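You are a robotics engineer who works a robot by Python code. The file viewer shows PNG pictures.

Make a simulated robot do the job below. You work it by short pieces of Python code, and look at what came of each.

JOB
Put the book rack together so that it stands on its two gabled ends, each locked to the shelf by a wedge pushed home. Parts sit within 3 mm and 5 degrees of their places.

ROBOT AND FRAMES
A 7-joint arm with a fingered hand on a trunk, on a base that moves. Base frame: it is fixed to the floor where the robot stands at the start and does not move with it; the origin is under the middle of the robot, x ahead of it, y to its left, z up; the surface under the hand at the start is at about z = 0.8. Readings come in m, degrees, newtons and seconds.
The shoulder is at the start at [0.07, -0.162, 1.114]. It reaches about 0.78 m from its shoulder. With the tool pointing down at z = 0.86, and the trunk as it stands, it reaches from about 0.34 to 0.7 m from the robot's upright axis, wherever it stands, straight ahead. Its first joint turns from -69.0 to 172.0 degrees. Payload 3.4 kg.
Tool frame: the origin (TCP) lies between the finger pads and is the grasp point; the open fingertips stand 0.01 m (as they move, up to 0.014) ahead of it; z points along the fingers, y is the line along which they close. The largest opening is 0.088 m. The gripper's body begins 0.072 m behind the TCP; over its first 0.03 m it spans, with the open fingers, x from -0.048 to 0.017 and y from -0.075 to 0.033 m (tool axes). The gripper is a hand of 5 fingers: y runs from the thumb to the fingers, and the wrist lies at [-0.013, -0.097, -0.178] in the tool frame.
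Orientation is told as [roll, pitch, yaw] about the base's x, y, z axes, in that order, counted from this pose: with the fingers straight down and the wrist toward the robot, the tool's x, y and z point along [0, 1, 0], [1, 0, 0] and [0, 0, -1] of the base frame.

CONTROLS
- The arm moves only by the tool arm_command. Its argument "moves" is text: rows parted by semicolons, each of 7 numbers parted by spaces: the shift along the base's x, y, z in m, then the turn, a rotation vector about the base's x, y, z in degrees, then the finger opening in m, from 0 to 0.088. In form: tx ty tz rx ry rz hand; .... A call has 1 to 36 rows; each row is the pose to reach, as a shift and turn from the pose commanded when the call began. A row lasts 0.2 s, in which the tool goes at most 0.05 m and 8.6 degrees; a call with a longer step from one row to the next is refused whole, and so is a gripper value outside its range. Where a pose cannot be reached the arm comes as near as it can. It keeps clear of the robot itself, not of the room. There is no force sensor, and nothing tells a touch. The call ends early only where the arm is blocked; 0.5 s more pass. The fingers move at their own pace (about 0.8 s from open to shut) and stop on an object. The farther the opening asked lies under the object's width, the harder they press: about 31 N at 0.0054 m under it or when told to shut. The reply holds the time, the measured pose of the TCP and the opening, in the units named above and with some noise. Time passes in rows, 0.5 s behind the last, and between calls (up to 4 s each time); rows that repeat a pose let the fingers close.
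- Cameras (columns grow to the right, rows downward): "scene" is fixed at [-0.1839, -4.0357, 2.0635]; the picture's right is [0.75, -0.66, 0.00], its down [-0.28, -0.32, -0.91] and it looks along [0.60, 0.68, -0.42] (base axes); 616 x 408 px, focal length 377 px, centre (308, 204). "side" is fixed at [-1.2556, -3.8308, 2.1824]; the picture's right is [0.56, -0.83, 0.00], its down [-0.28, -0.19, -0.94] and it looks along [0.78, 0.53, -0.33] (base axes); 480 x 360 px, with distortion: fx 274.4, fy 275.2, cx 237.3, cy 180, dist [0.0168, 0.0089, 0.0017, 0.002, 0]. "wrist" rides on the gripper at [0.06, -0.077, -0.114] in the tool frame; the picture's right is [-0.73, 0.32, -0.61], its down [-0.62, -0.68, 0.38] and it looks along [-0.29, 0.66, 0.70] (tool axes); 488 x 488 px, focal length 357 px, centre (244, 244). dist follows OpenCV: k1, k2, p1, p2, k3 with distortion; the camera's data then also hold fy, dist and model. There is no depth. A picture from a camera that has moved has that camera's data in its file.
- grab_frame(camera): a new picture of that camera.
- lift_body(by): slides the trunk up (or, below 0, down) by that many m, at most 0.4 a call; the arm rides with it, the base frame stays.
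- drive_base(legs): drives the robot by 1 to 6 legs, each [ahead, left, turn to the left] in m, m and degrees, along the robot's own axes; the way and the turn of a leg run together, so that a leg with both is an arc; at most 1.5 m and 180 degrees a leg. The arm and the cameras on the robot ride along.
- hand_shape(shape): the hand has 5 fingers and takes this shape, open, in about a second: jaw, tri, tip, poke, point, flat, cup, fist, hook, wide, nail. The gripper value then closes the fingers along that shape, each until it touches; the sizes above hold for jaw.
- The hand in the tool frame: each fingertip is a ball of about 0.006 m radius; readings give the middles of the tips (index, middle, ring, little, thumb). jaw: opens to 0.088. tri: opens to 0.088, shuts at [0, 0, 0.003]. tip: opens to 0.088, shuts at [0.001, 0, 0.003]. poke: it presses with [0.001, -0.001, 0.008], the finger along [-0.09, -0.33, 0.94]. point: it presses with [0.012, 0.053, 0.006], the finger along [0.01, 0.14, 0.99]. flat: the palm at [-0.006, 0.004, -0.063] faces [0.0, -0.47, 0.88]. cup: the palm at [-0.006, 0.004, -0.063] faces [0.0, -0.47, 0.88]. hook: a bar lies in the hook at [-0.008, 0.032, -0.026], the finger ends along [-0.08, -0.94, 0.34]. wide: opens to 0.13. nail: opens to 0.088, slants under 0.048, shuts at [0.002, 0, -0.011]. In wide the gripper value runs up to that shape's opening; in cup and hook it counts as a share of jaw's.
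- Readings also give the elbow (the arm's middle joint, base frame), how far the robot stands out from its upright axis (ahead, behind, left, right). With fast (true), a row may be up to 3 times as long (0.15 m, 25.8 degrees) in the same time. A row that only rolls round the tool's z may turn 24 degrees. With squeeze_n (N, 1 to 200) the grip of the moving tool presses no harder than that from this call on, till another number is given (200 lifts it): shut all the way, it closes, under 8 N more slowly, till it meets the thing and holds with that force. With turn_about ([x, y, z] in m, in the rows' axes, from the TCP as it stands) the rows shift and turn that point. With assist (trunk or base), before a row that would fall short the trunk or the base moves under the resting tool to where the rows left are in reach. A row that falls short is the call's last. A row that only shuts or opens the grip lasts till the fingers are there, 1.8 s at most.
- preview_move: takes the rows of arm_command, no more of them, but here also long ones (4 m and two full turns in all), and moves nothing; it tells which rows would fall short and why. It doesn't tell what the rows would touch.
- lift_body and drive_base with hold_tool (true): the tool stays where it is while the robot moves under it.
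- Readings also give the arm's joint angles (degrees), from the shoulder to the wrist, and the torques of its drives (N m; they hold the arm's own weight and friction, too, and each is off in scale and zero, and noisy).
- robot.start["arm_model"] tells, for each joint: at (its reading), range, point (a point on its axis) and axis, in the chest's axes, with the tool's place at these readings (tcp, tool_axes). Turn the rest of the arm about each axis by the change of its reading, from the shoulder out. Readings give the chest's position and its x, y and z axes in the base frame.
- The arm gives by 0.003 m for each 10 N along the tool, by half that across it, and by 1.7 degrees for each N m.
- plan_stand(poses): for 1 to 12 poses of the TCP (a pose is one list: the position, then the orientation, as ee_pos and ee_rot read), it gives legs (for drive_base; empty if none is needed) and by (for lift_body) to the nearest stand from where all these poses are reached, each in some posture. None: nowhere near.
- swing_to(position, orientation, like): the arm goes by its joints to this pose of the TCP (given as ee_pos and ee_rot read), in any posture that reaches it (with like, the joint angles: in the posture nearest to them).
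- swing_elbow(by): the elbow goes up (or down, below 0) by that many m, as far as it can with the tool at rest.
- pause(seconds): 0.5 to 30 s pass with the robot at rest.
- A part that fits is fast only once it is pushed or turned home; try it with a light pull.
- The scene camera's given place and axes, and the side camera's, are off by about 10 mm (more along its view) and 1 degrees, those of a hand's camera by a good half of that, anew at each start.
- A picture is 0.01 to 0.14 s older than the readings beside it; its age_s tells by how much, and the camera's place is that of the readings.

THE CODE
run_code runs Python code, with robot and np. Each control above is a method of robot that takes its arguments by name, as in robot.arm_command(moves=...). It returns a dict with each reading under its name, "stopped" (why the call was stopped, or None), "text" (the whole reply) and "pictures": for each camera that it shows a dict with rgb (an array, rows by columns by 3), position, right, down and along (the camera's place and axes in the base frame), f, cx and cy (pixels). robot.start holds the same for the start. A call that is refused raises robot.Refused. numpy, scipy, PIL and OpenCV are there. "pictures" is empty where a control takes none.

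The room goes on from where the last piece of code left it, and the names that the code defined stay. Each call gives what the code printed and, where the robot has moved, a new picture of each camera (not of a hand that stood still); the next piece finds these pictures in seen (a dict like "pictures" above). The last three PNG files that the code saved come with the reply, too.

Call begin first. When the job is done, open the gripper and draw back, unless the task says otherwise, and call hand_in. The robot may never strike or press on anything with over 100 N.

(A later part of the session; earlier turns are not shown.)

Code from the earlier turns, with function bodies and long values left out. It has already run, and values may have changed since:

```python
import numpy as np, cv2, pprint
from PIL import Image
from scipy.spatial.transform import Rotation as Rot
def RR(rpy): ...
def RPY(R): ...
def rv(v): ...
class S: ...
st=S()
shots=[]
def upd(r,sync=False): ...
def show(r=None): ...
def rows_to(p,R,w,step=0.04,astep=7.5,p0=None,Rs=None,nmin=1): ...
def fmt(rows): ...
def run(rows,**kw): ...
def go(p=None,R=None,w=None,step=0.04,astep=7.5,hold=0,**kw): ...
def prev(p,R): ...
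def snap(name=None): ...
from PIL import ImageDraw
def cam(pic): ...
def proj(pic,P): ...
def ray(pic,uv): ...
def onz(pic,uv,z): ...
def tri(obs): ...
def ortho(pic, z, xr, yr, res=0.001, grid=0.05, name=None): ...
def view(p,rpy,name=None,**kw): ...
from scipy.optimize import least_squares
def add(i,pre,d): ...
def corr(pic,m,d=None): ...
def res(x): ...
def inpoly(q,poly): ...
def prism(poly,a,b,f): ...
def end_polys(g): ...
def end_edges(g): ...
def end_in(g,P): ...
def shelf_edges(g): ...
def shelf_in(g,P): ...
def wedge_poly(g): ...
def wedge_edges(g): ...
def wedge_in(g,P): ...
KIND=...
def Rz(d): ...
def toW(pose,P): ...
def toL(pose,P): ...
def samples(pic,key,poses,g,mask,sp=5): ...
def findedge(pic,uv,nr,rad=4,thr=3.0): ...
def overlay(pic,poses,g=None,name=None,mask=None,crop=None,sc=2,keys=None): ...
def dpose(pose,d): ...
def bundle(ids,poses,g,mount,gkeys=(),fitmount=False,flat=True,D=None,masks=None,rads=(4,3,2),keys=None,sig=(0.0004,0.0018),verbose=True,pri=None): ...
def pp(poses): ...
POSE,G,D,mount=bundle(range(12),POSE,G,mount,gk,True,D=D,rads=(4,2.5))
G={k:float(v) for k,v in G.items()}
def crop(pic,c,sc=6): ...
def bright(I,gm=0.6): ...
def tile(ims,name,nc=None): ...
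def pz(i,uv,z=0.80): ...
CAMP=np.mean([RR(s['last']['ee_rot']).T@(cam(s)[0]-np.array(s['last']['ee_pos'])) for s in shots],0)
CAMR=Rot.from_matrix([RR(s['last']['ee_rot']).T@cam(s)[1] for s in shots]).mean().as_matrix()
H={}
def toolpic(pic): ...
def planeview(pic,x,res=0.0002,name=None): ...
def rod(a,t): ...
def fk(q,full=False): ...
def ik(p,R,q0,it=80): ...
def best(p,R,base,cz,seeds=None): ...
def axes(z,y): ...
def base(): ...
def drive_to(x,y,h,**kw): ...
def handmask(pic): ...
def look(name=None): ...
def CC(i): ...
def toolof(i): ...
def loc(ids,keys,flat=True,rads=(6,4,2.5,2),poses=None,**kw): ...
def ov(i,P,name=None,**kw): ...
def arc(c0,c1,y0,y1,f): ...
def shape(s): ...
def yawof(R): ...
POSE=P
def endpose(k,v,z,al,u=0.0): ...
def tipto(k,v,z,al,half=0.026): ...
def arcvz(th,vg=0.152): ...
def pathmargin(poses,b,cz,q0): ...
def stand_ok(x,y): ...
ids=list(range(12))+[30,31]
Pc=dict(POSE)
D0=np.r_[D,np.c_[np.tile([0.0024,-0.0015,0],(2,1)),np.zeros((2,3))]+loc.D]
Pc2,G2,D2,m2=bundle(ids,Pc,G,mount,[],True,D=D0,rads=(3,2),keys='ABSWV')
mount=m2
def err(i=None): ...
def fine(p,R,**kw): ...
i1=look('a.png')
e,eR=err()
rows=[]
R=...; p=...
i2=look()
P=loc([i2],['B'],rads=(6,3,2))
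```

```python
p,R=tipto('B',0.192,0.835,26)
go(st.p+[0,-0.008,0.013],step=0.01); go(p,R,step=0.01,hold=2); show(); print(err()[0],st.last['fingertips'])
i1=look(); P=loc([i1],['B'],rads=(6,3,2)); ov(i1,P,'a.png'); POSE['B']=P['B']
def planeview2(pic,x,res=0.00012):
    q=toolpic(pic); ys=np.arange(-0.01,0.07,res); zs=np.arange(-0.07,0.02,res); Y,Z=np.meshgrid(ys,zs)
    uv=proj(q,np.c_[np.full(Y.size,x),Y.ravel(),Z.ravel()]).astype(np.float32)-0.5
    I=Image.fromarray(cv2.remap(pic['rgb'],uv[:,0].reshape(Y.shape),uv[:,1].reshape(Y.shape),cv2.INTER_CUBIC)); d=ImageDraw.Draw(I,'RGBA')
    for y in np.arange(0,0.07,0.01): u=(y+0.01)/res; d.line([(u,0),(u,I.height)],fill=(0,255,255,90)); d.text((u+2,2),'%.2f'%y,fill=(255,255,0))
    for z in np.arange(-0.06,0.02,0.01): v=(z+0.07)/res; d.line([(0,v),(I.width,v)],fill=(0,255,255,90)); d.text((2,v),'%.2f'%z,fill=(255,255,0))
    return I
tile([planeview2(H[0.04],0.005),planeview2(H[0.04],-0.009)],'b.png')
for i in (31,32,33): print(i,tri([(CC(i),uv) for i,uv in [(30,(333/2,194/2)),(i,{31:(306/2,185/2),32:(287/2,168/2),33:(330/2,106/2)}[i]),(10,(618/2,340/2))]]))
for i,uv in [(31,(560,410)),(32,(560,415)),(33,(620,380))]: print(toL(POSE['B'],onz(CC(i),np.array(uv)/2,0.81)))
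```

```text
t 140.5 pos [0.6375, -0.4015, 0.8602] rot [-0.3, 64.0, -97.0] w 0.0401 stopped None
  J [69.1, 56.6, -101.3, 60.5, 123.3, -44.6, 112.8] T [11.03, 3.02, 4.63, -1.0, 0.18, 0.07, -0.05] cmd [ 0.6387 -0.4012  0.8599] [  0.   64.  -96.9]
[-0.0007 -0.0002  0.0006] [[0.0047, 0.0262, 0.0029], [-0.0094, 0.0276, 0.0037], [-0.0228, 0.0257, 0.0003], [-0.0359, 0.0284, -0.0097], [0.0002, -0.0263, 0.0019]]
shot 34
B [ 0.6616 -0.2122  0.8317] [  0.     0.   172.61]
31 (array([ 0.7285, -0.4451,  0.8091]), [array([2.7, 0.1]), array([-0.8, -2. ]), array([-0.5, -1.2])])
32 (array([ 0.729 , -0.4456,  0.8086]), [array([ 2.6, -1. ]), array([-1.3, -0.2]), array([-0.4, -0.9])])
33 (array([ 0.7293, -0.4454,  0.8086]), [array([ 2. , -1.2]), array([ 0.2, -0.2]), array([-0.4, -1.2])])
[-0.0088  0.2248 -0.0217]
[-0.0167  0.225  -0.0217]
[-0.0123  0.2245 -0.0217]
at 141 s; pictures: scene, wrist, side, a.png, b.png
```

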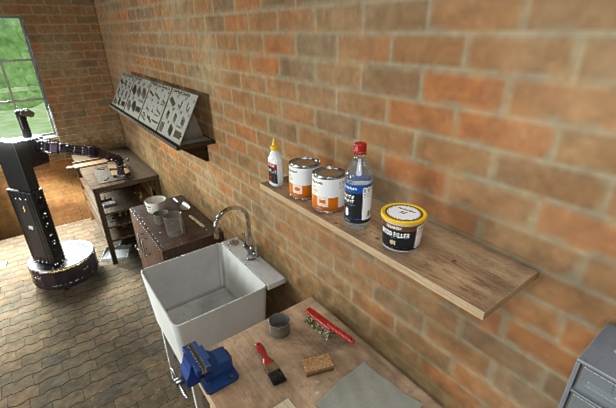

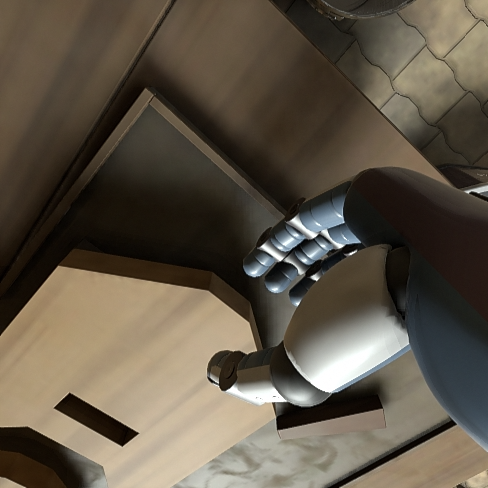

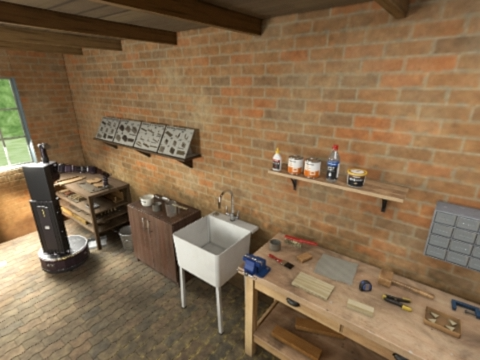

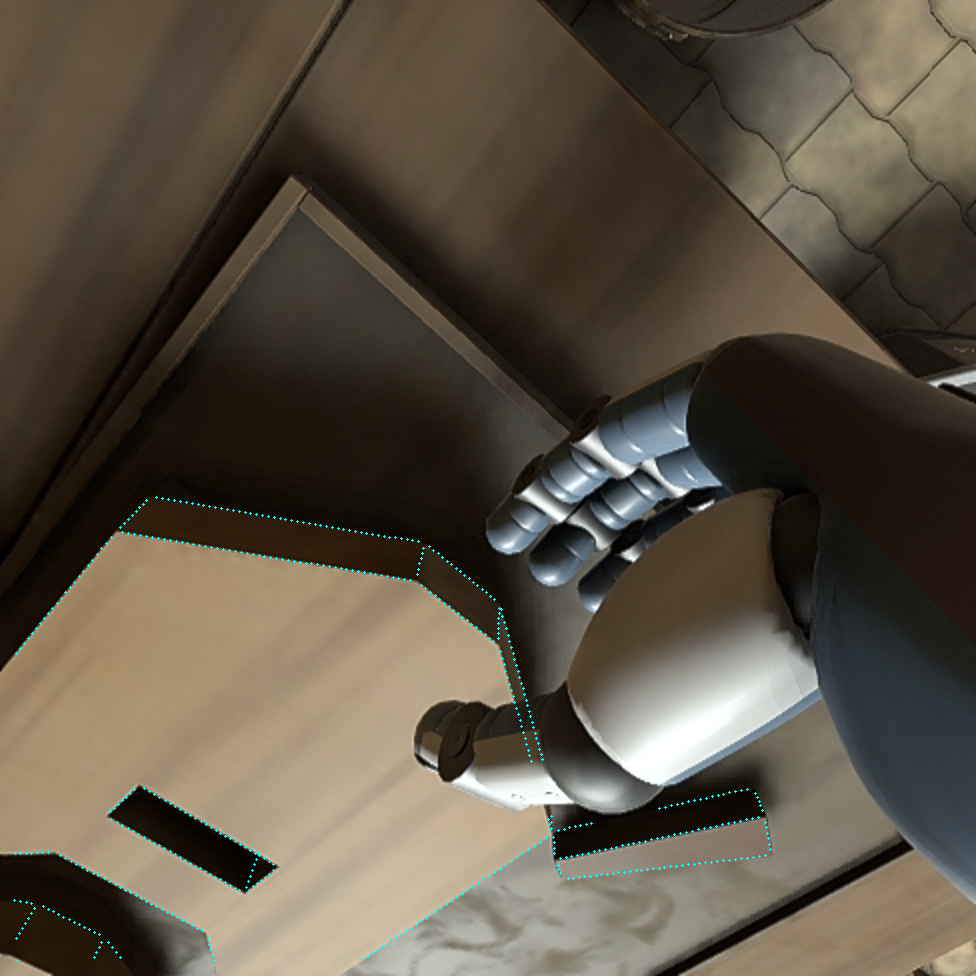

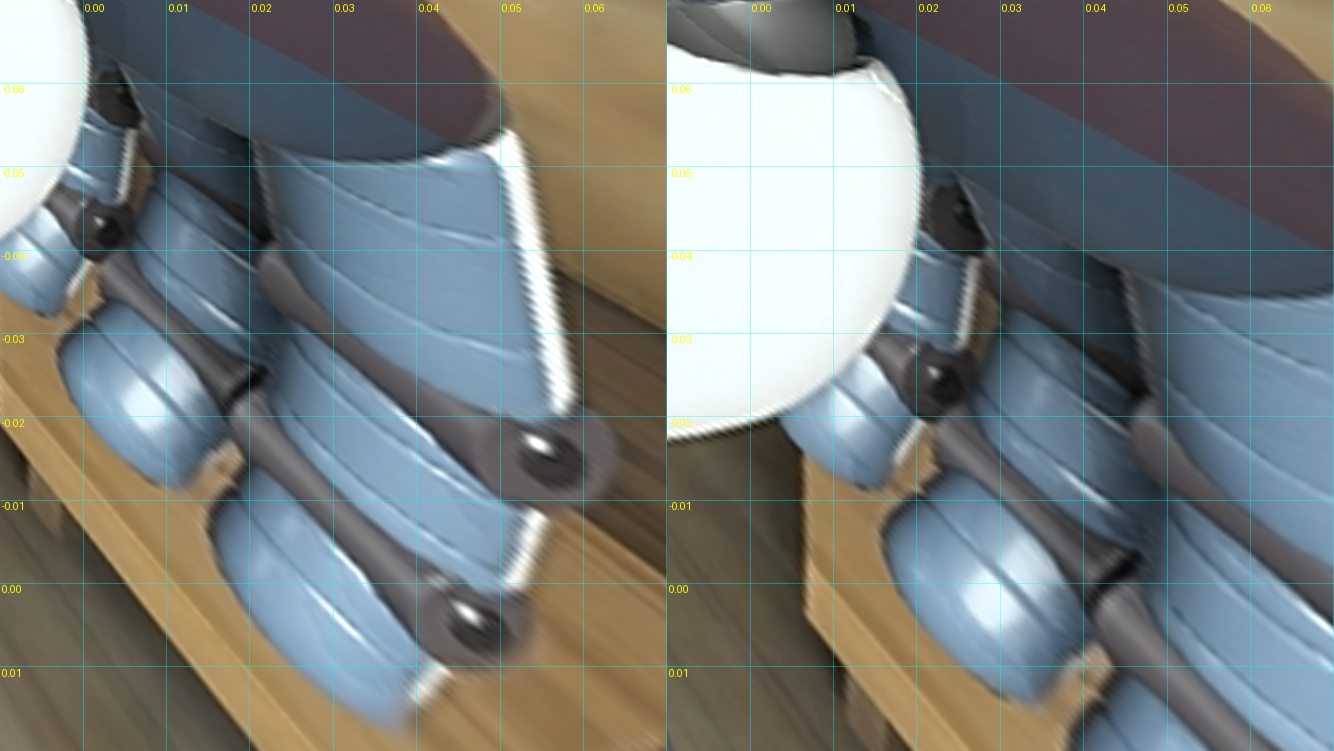

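```python
go(*tipto('B',0.195,0.885,20),step=0.02)
shape('tip'); go(w=0.04,hold=4); print(st.last['fingertips']); i1=look()
tile([planeview2(shots[i1],0.001),planeview2(shots[i1],-0.009)],'b.png')
go(*tipto('B',0.190,0.835,16),step=0.015,hold=2); e,eR=err(); print(e); show()
def tipw(j=0):
    e_,eR_=err(); return st.p+e_+(eR_@st.R)@np.array(st.last['fingertips'][j])
for z in (0.826,0.821,0.818,0.8155):
    p,R=tipto('B',0.188,z,16); go(p-e,eR.T@R,step=0.005,hold=1)
    print(z,err()[0],st.last['joint torques'][:4],st.last['fingertips'][0],toL(POSE['B'],tipw()))
    if st.last['joint torques'][0]<7.5: break
i2=look(); P=loc([i2],['B'],rads=(6,3,2)); ov(i2,P,'a.png')
```

```text
[[0.0002, 0.0266, 0.0032], [-0.0081, -0.0029, -0.0392], [-0.0212, -0.0052, -0.0469], [-0.0295, -0.0062, -0.0522], [0.0001, -0.0268, 0.0019]]
shot 35
[-0.0014  0.0011  0.0008]
t 146.0 pos [0.636, -0.3959, 0.8608] rot [0.1, 74.1, -97.2] w 0.0399 stopped None
  J [60.3, 57.3, -91.1, 58.1, 133.6, -43.1, 100.2] T [10.69, 5.58, 4.31, -0.33, 0.26, -0.02, -0.05] cmd [ 0.6376 -0.3969  0.861 ] [ -0.   74.  -97.4]
0.826 [0.0009 0.0013 0.0012] [10.85, 4.9, 4.08, -0.45] [0.0002, 0.0266, 0.0032] [-0.0023  0.1879 -0.0058]
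0.821 [0.0001 0.0013 0.0004] [10.72, 4.92, 4.3, -0.74] [0.0002, 0.0266, 0.0032] [-0.0016  0.188  -0.0115]
0.818 [-0.0002  0.0001  0.0017] [10.41, 4.75, 3.8, -0.99] [0.0002, 0.0266, 0.0032] [-0.0015  0.1891 -0.0132]
0.8155 [ 0.0008 -0.0008  0.0016] [10.04, 4.76, 3.06, -0.68] [-0.0001, 0.0245, 0.0039] [-0.0023  0.1888 -0.014 ]
shot 36
B [ 0.6628 -0.214   0.8321] [  0.     0.01 172.66]
at 149 s; pictures: scene, wrist, side, b.png, a.png
```

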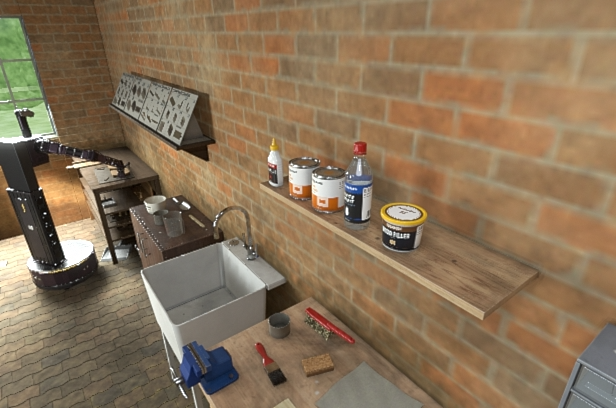

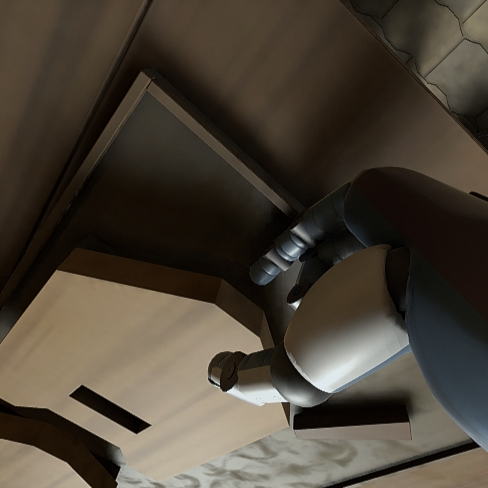

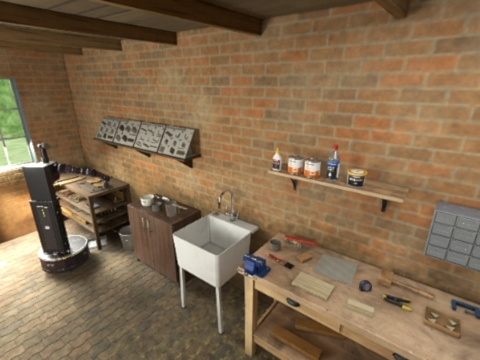

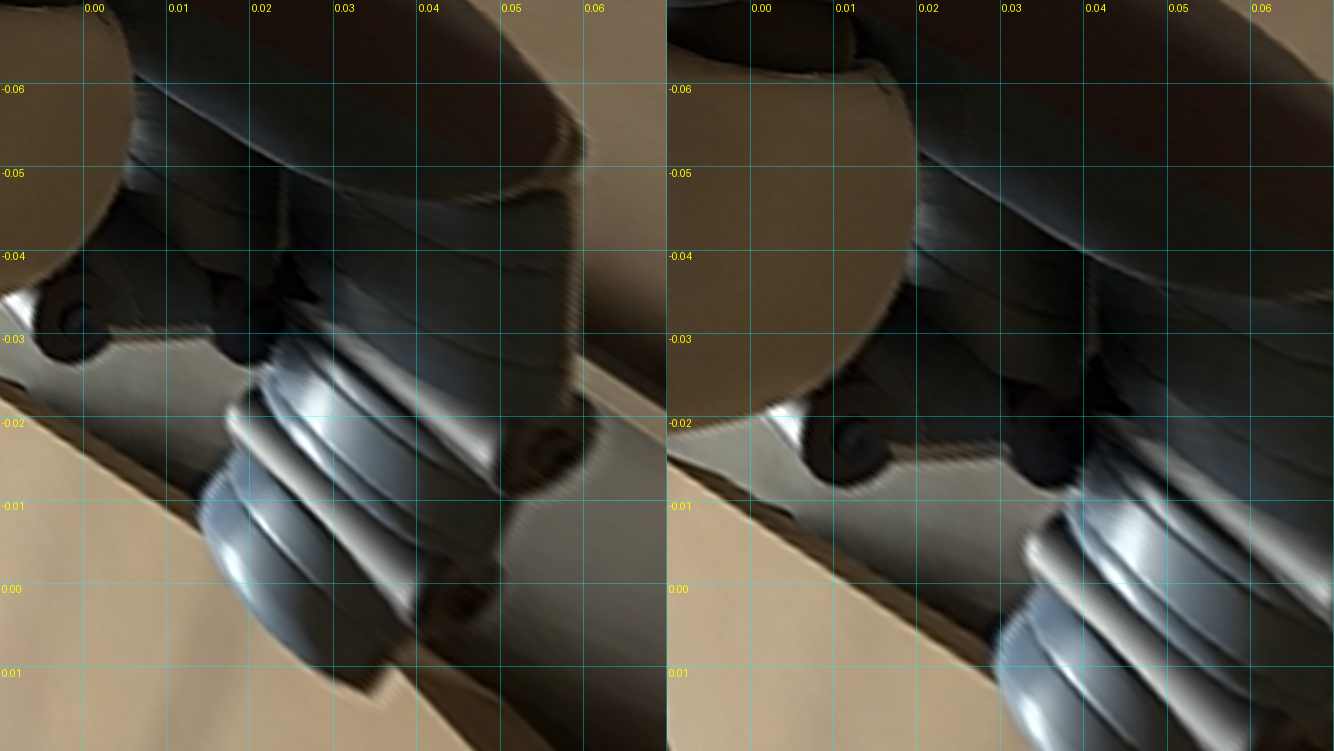

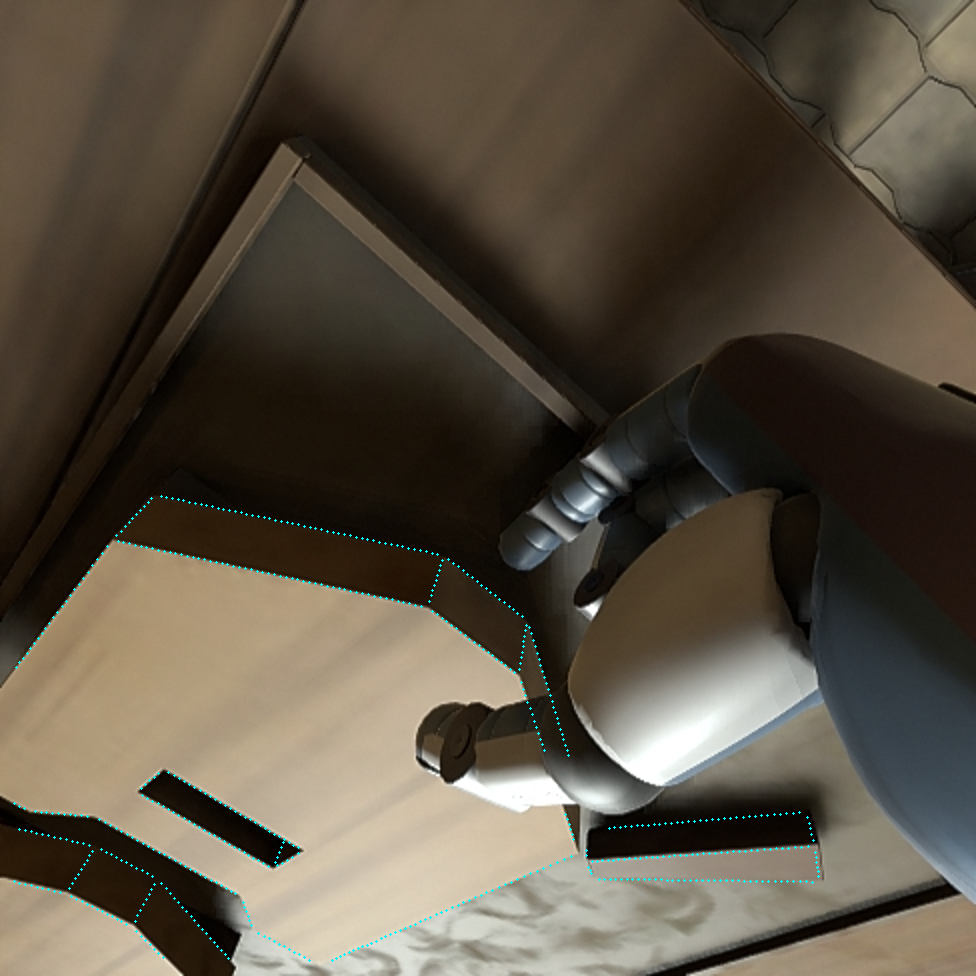

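```python
POSE['B']=loc([35,36],['B'],rads=(4,2))['B']
e=np.array([0.0,0.0005,0.0010])
for v,z,al in [(0.187,0.8158,22),(0.179,0.8153,21),(0.171,0.815,19),(0.164,0.815,17)]:
    p,R=tipto('B',v,z,al,0.0266); go(p-e,eR.T@R,step=0.004,astep=2,hold=1)
    i2=look(); P=loc([i2],['B'],rads=(4,2))
    print(v,err()[0],st.last['joint torques'][:4],st.last['fingertips'][0],toL(P['B'],tipw()))
    if st.last['joint torques'][0]<7.5: break
ov(i2,P,'a.png')
```

```text
B [ 0.6619 -0.2137  0.8322] [  0.     0.01 172.64]
shot 37
B [ 0.662  -0.2125  0.8324] [ -0.    0.  172.7]
0.187 [0.0006 0.0014 0.0011] [11.28, 4.41, 3.94, -0.78] [-0.0003, 0.0282, 0.0038] [-0.      0.1872 -0.0181]
shot 38
B [ 0.6617 -0.2135  0.8321] [  0.01   0.01 172.67]
0.179 [-0.0002  0.0005  0.0008] [12.16, 4.0, 3.97, -0.44] [-0.0007, 0.0265, 0.0029] [ 0.0009  0.1797 -0.0167]
shot 39
B [ 0.6613 -0.2136  0.8324] [  0.    -0.   172.66]
0.171 [-0.0007  0.0001  0.0005] [11.35, 4.43, 4.29, -0.94] [-0.0007, 0.0265, 0.0029] [ 0.0008  0.1721 -0.0176]
shot 40
B [ 0.6616 -0.2137  0.8323] [  0.     0.   172.71]
0.164 [-0.0002 -0.001   0.0007] [11.36, 4.16, 3.88, -0.88] [-0.0007, 0.0265, 0.0029] [ 0.0006  0.1659 -0.0173]
at 153 s; pictures: scene, wrist, side, a.png
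```

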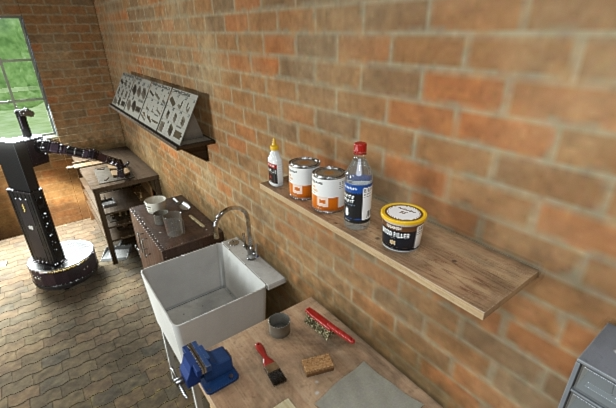

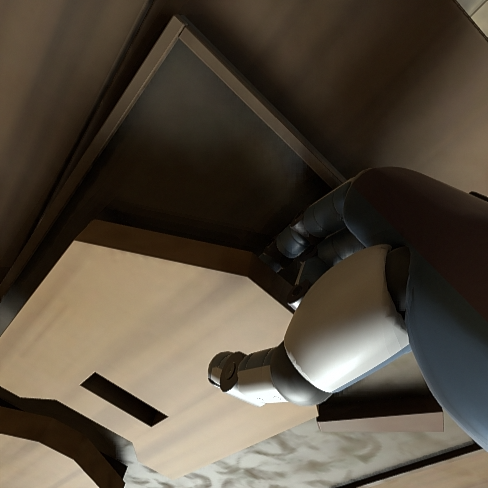

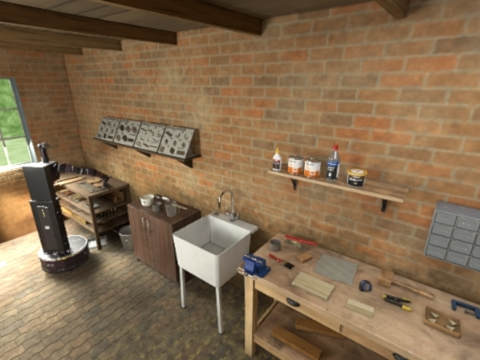

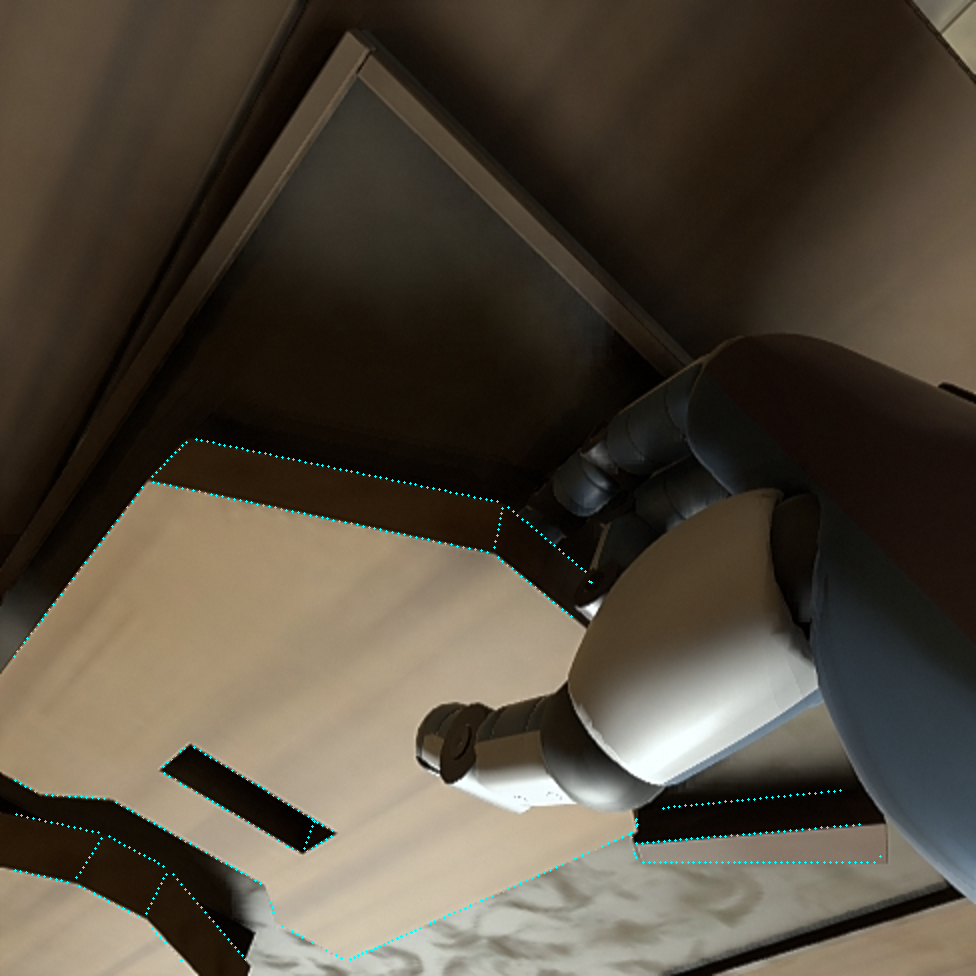

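```python
p,R=tipto('B',0.160,0.815,16,0.0266); go(p-e,eR.T@R,step=0.002,astep=2,hold=1)
i2=look(); P=loc([i2],['B'],rads=(4,2)); t=toL(P['B'],tipw()); print(t)
POSE['B']=P['B']; vt=t[1]; VB=0.055
def arcvz(th,vg,n=0.009,vb=None):
    vb=vb or VB; t=np.radians(th); t0=np.arcsin(0.016/vb)
    if t<=t0: return vb+(vg-vb)*np.cos(t)-n*np.sin(t),0.823+(vg-vb)*np.sin(t)+n*np.cos(t)
    return vb-vb*np.cos(t0)+vg*np.cos(t)-n*np.sin(t),0.807+vg*np.sin(t)+n*np.cos(t)
rows=[]
for th in (2,4,6,8,10.5):
    v,z=arcvz(th,vt,-0.006); p,R=tipto('B',v,z,16,0.0266); rows.append((p-e,eR.T@R,0.04))
run(rows+rows[-1:]); look('a.png')
go(w=0.03); go(w=0.0,squeeze_n=12,hold=3); show(); print(st.last['fingertips'])
i2=look()
def endat(k,th,vb=None):
    o,R=POSE[k]; v,z=arcvz(th,0.0,0.009,vb); ev=R[:,1]; return (np.r_[o[:2],0]+ev*v+[0,0,z],R@rv([th,0,0]))
P=dict(POSE); P['B']=endat('B',16); P=loc([i2],['B'],flat=False,poses=P,rads=(10,6,3,2)); ov(i2,P,'b.png')
def inhand(i,pose):
    p,Rt=toolof(i); return (Rt.T@(pose[0]-p),Rt.T@pose[1])
hB=inhand(i2,P['B']); print(toL(hB,np.zeros(3)),hB[1])
```

```text
shot 41
B [ 0.6617 -0.2131  0.8304] [ -0.     0.   172.71]
[ 0.0006  0.1616 -0.0166]
shot 42
t 158.8 pos [0.6424, -0.3676, 0.8623] rot [-0.1, 74.2, -97.5] w 0.0173 stopped None
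  J [62.0, 53.6, -92.7, 56.1, 133.2, -42.0, 102.5] T [12.19, 5.19, 4.27, -0.57, 0.29, 0.08, -0.02] cmd [ 0.6418 -0.3692  0.8621] [  0.1  74.  -97.4]
[[0.0009, 0.0207, 0.0033], [-0.0068, -0.0026, -0.0476], [-0.0219, -0.0062, -0.053], [-0.0298, -0.0067, -0.0582], [0.0011, -0.0037, 0.0005]]
shot 43
B [ 0.6628 -0.2076  0.8187] [ 11.99   0.21 171.94]
[-0.002   0.1658  0.0092] [[-0.9999 -0.0132 -0.0037]
 [ 0.0028  0.0678 -0.9977]
 [ 0.0134 -0.9975 -0.0678]]
at 159 s; pictures: scene, wrist, side, a.png, b.png
```

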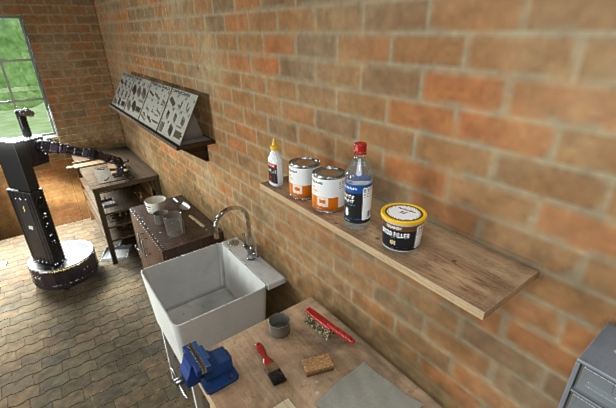

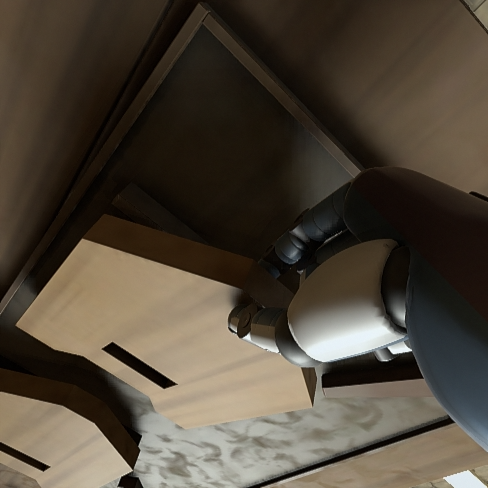

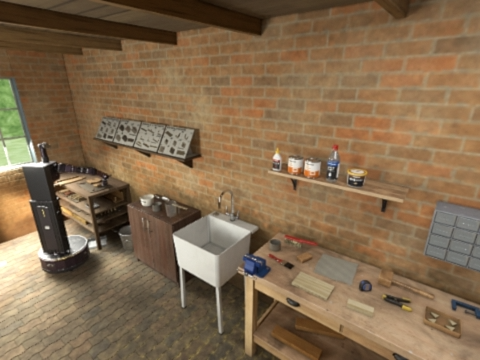

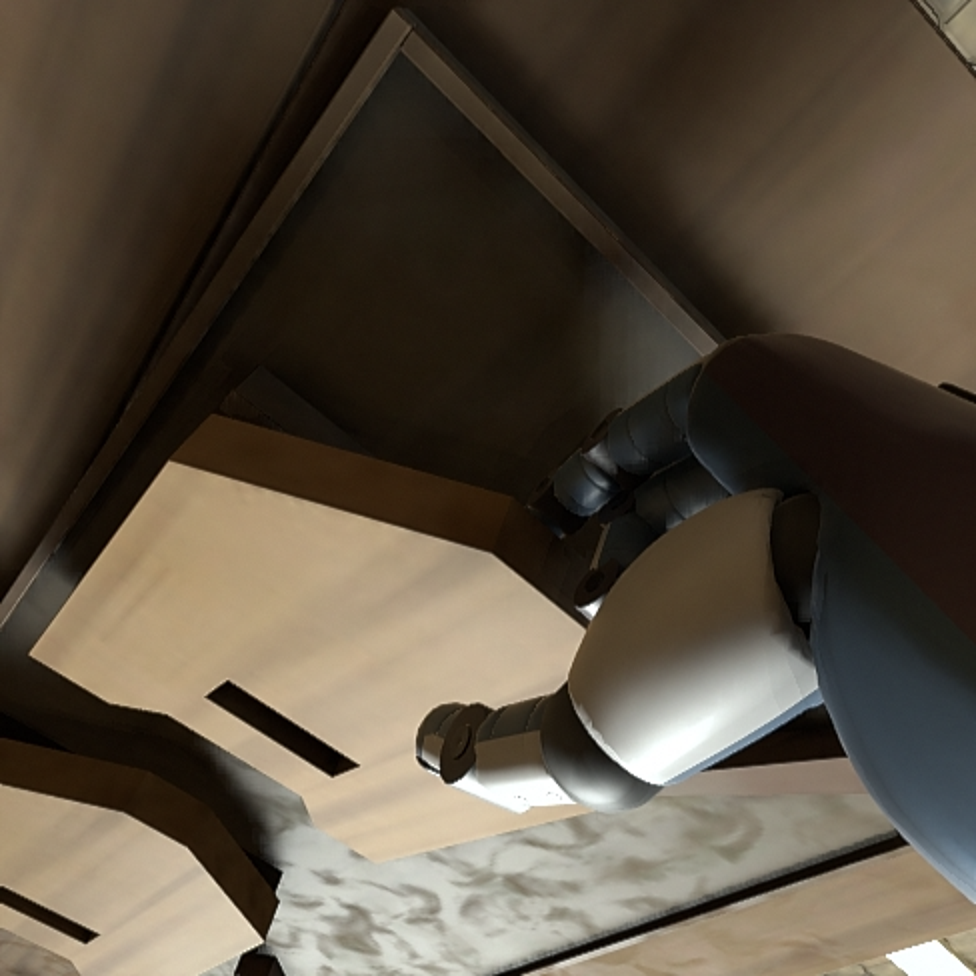

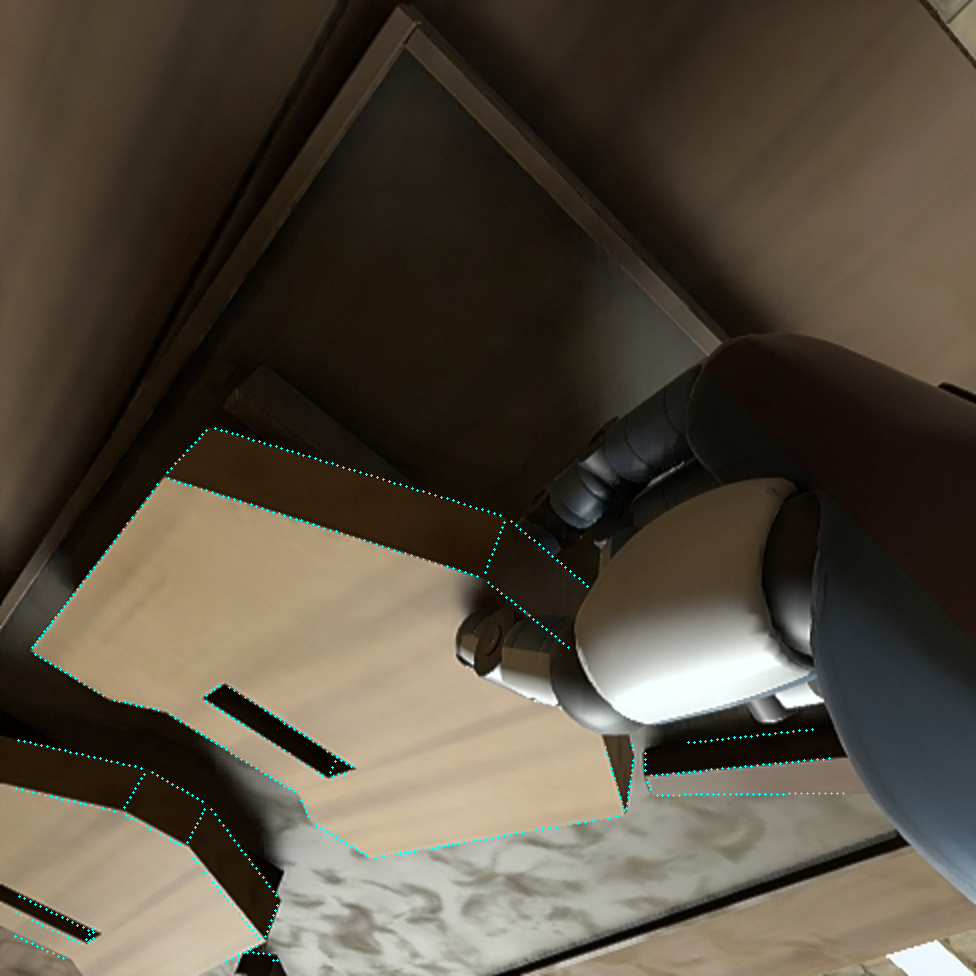

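```python
POSE['B']=P['B']
def tool_for(pose,h): 
    Rt=pose[1]@h[1].T; return pose[0]-Rt@h[0],Rt
def fromhand(i,h):
    p,Rt=toolof(i); return (p+Rt@h[0],Rt@h[1])
def track(k,h,name=None,rads=(8,5,3,2)):
    i=look(); P=dict(POSE); P[k]=fromhand(i,h); P=loc([i],[k],flat=False,poses=P,rads=rads,sig=(1e-5,1e-5)); 
    if name: ov(i,P,name)
    h2=inhand(i,P[k]); print(' TCP in part',toL(h2,np.zeros(3)),'turn in hand',np.degrees(Rot.from_matrix(h2[1]@h[1].T).as_rotvec()).round(2),'tips',toL(h2,np.array(st.last['fingertips']))[[0,1,4]].round(4).tolist())
    POSE[k]=P[k]; return h2
foot=toW(POSE['B'],np.array([0,0,-0.009])); foot[2]=0.807; yB=171.94
def leaning(th):
    R=Rz(yB)@rv([th,0,0]); return foot-R@[0,0,-0.009],R
rows=[tool_for(leaning(th),hB)+(0.0,) for th in np.arange(16,46,2.5)]
run(rows+rows[-1:],squeeze_n=22); show()
hB=track('B',hB,'a.png')
```

```text
t 161.8 pos [0.6501, -0.3174, 0.9355] rot [-1.1, 43.1, -98.4] w 0.0153 stopped None
  J [88.2, 38.9, -113.7, 56.5, 107.7, -64.3, 141.6] T [15.45, 0.06, 4.55, -1.93, 0.06, 0.13, -0.01] cmd [ 0.6494 -0.3164  0.9343] [ -0.9  42.6 -98.3]
shot 44
B [ 0.6625 -0.2045  0.8135] [ 44.04  -0.03 172.17]
 TCP in part [-0.0028  0.1657  0.0091] turn in hand [-0.95 -0.01 -0.11] tips [[-0.002, 0.1637, -0.0119], [0.0043, 0.2144, 0.0131], [-0.0025, 0.1633, 0.0129]]
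at 162 s; pictures: scene, wrist, side, a.png
```

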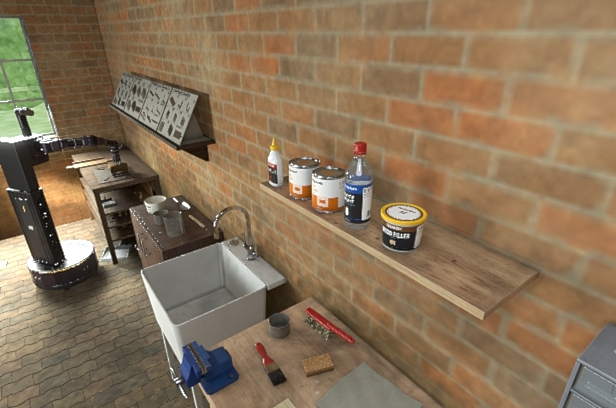

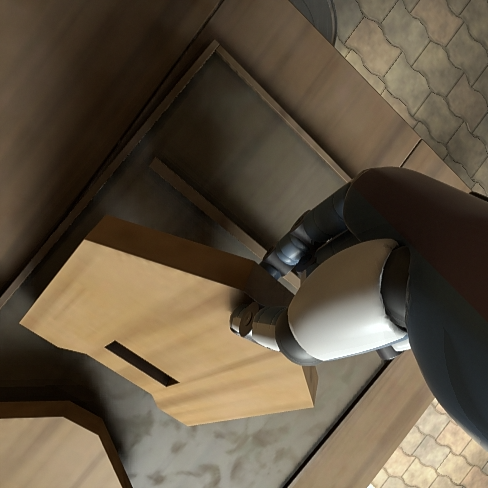

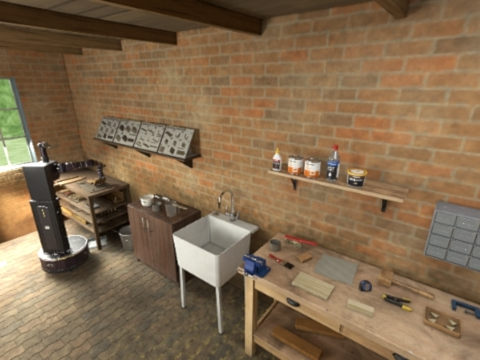

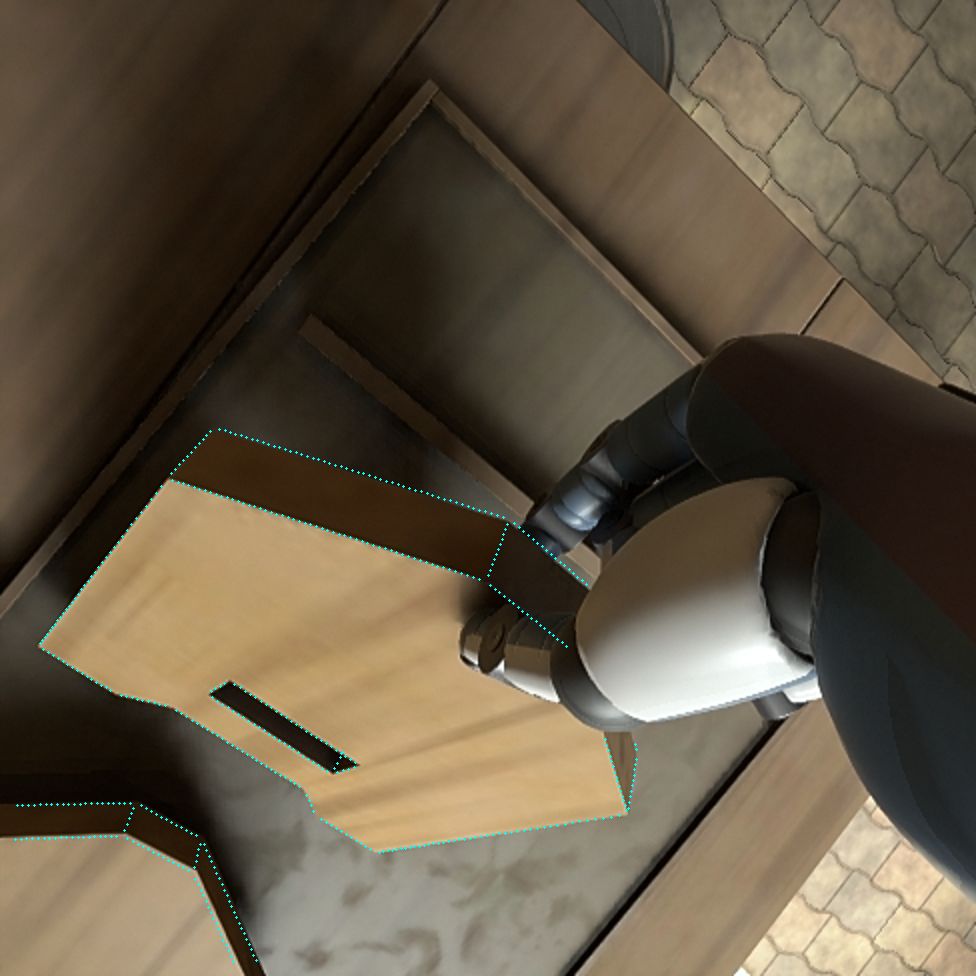

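```python
for th in (50,55,60,65): print(th,prev(*tool_for(leaning(th),hB))[:130].replace('\n',' '))
rows=[tool_for(leaning(th),hB)+(0.0,) for th in (46,48,50)]
run(rows); go(st.p+[-0.015,0,0.02],step=0.005,hold=2); show()
hB=track('B',hB,'a.png',rads=(14,8,4,2))
```

```text
50 every row is in reach fingertips at the last pose, as now bent (base frame): [[0.649, -0.316, 0.931], [0.642, -0.328, 0.986], [0.6
55 every row is in reach fingertips at the last pose, as now bent (base frame): [[0.65, -0.305, 0.939], [0.644, -0.312, 0.996], [0.63
60 every row is in reach fingertips at the last pose, as now bent (base frame): [[0.652, -0.293, 0.947], [0.646, -0.295, 1.004], [0.6
65 would fall short: row 1 (row 1: joint 6 at its end (1 is at the shoulder); short by 0.016 m and 5.0 degrees; no clear posture reac
t 164.3 pos [0.6364, -0.3003, 0.9643] rot [-1.2, 37.2, -98.7] w 0.0154 stopped None
  J [93.1, 35.8, -115.3, 59.0, 105.5, -71.8, 148.4] T [16.49, -0.6, 5.04, -1.89, 0.1, 0.09, -0.04] cmd [ 0.6373 -0.3016  0.9656] [ -1.   37.1 -98.4]
shot 45
B [ 0.6555 -0.2039  0.828 ] [ 50.82  -0.21 167.96]
 TCP in part [-0.0013  0.169   0.0106] turn in hand [-0.76  2.26  3.08] tips [[-0.0005, 0.1673, -0.0103], [0.004, 0.2179, 0.0137], [-0.0026, 0.1665, 0.0149]]
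at 164 s; pictures: scene, wrist, side, a.png
```

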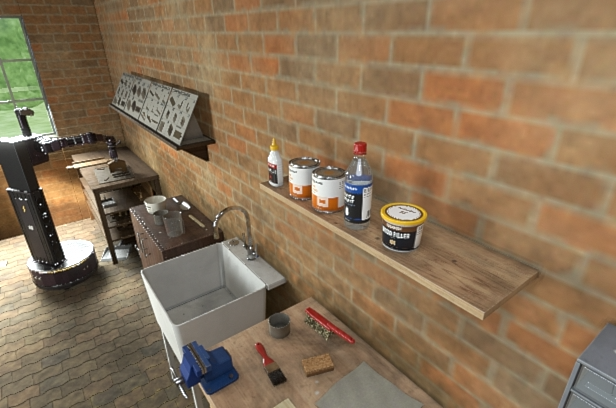

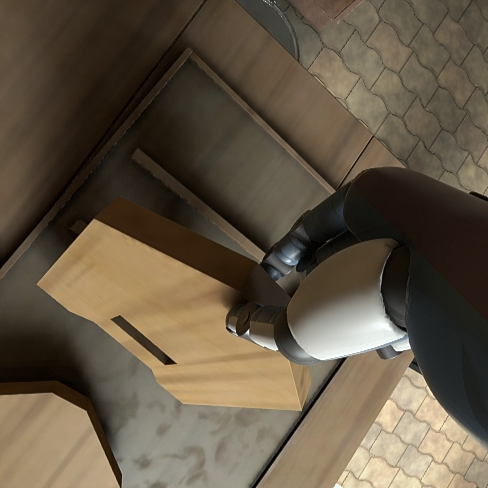

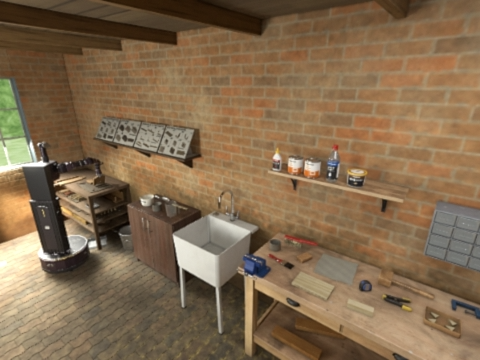

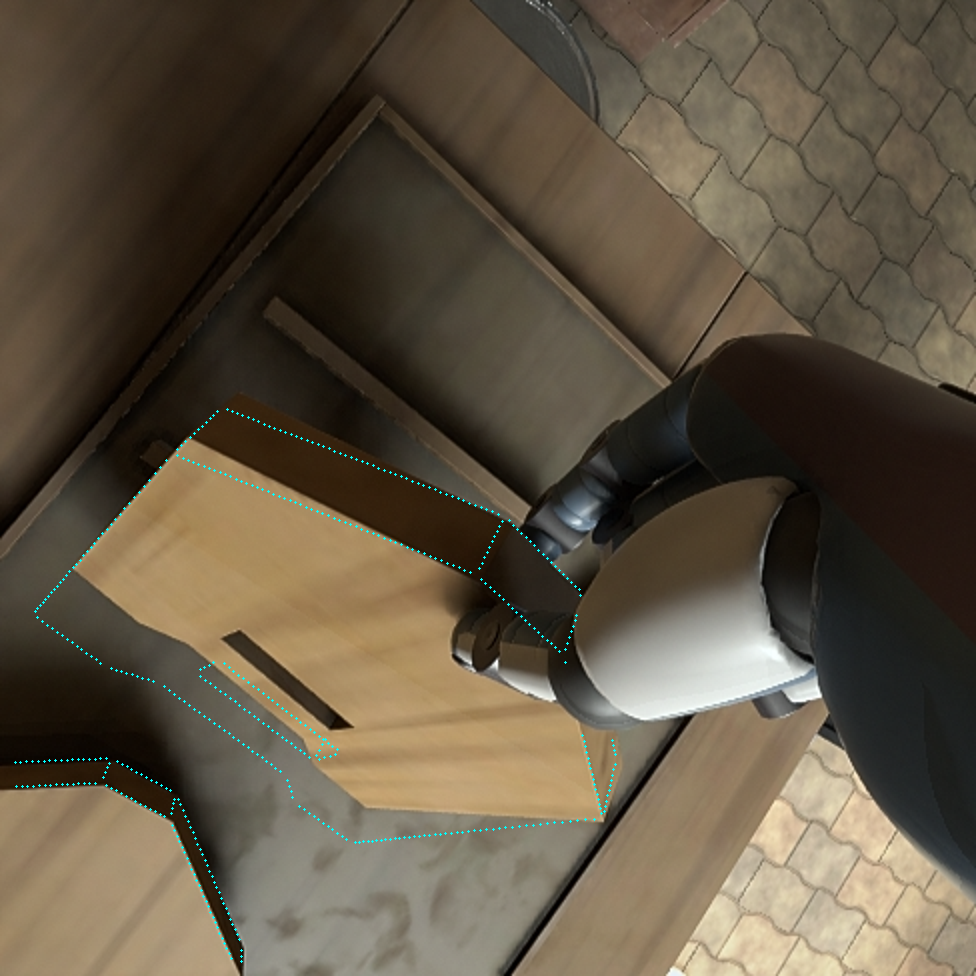

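```python
def pnp(i,pts,pose):
    c=CC(i); L=np.array([p for p,uv in pts],float); U=np.array([uv for p,uv in pts])/2
    s=least_squares(lambda d:np.r_[(proj(c,toW(dpose(pose,d),L))-U).ravel(),d[:3]/0.05,d[3:]/0.5],np.zeros(6),x_scale=1e-2)
    print('pnp res',np.abs(s.fun[:-6]).max().round(2)); return dpose(pose,s.x)
def ev_(n,s=1):
    o,m=end_polys(G); p=dict(zip(['a5','a4','a3','a2','a1','a0','a9','a8','a7','a6','m1','m0','m3','m2'],o+m))[n]; return (p[0],p[1],s*G['eT']/2)
P=dict(POSE); P['B']=pnp(45,[(ev_('a5'),(75,569)),(ev_('a6'),(190,440)),(ev_('a6',-1),(236,393)),(ev_('a0'),(366,806)),(ev_('a9'),(603,820)),(ev_('m2'),(241,630)),(ev_('m3'),(355,727)),(ev_('m1'),(221,638))],POSE['B'])
P=loc([45],['B'],flat=False,poses=P,rads=(4,2),sig=(1e-5,1e-5)); ov(45,P,'a.png'); POSE['B']=P['B']
h2=inhand(45,P['B']); print(toL(h2,np.zeros(3)),np.degrees(Rot.from_matrix(h2[1]@inhand(44,leaning(44))[1].T).as_rotvec()),toL(h2,np.array(st.last['fingertips']))[[0,4]])
print(toW(P['B'],np.array([ev_('a0',-1),ev_('a5',-1)]))); hB=h2
```

```text
pnp res 2.0
B [ 0.6536 -0.2191  0.8206] [ 57.35  -0.79 165.95]
[-0.0014  0.167   0.0083] [-7.257   2.5392  5.1642] [[-0.0013  0.163  -0.0124]
 [-0.0025  0.1651  0.0128]]
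[[ 0.5792 -0.2084  0.8167]
 [ 0.7241 -0.2447  0.8146]]
at 164 s; pictures: a.png
```

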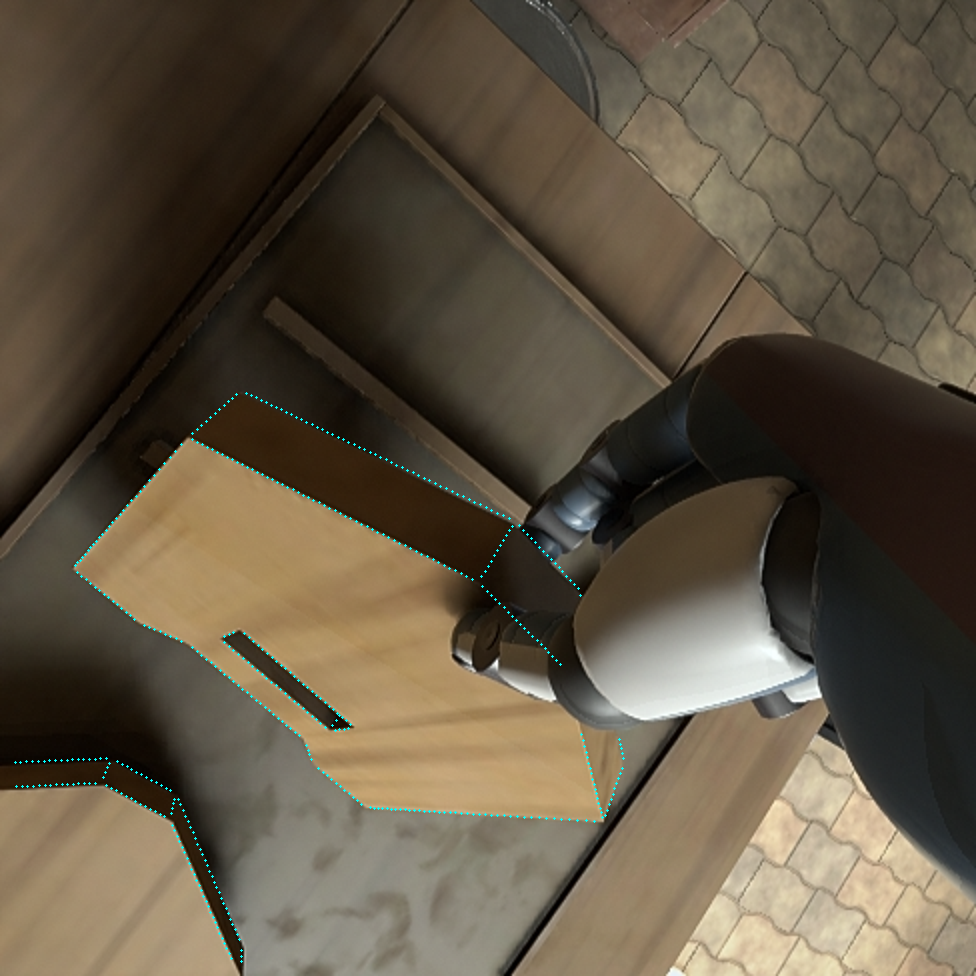

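```python
def gradimg(pic):
    im=cv2.GaussianBlur(pic['rgb'].astype(np.float32),(0,0),1.2)
    return cv2.Sobel(im,cv2.CV_32F,1,0)/8,cv2.Sobel(im,cv2.CV_32F,0,1)/8
def coarse(i,k,P,cands):
    c=CC(i); gx,gy=gradimg(shots[i]); idx,t,uv,nr=samples(c,k,P,G,shots[i]['mask'],sp=4)
    E=KIND[k][0](G); L=E[idx,0]*(1-t[:,None])+E[idx,1]*t[:,None]; sc=[]
    for ps in cands:
        q=np.clip(proj(c,toW(ps,L)).astype(int),0,487)
        g=np.linalg.norm(gx[q[:,1],q[:,0]]*nr[:,:1]+gy[q[:,1],q[:,0]]*nr[:,1:],axis=1)
        sc.append(np.minimum(g,12).mean())
    j=int(np.argmax(sc)); return cands[j],sc[j]
def track(k,h,name=None,rads=(4,2.5,2),span=(12,6,6),i=None,piv=(0,0.007,0.003)):
    i=look() if i is None else i; P=dict(POSE); P[k]=fromhand(i,h); p,Rt=toolof(i); c=p+Rt@np.array(piv)
    for sp,stp,tr in ((span,1.5,(0,)),((1.5,1.5,1.5),0.75,(-0.002,0,0.002))):
        o,R=P[k]; cands=[]
        for a in np.arange(-sp[0],sp[0]+.01,stp):
            for b in np.arange(-sp[1],sp[1]+.01,stp):
                for d in np.arange(-sp[2],sp[2]+.01,stp):
                    Q=rv(Rt@[a,b,d])
                    for ty in tr:
                        for tz in tr: cands.append((c+Q@(o-c)+Rt@[0,ty,tz],Q@R))
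        P[k],s=coarse(i,k,P,cands)
    P=loc([i],[k],flat=False,poses=P,rads=rads,sig=(1e-5,1e-5))
    if name: ov(i,P,name)
    h2=inhand(i,P[k]); print(' score %.1f'%s,'TCP in part',toL(h2,np.zeros(3)),'turn in hand',np.degrees(Rot.from_matrix(h2[1]@h[1].T).as_rotvec()).round(2),'tips',toL(h2,np.array(st.last['fingertips']))[[0,1,4]].round(4).tolist())
    POSE[k]=P[k]; return h2
hB0=inhand(44,leaning(44))
rows=rows_to(st.p+[-0.05,0,0.045],st.R,0.0,step=0.012)
rows+=rows_to([0.54,-0.25,1.02],RR([0,0,-10]),0.0,step=0.02,astep=3.5,p0=rows[-1][0],Rs=rows[-1][1])
print(len(rows),robot.preview_move(moves=fmt(rows[:36]))['text'])
```

```text
33 every row is in reach
fingertips at the last pose, as now bent (base frame): [[0.559, -0.254, 1.017], [0.537, -0.256, 1.069], [0.532, -0.269, 1.075], [0.53, -0.279, 1.079], [0.536, -0.248, 1.018]]
at 164 s; pictures: scene, wrist, side
```

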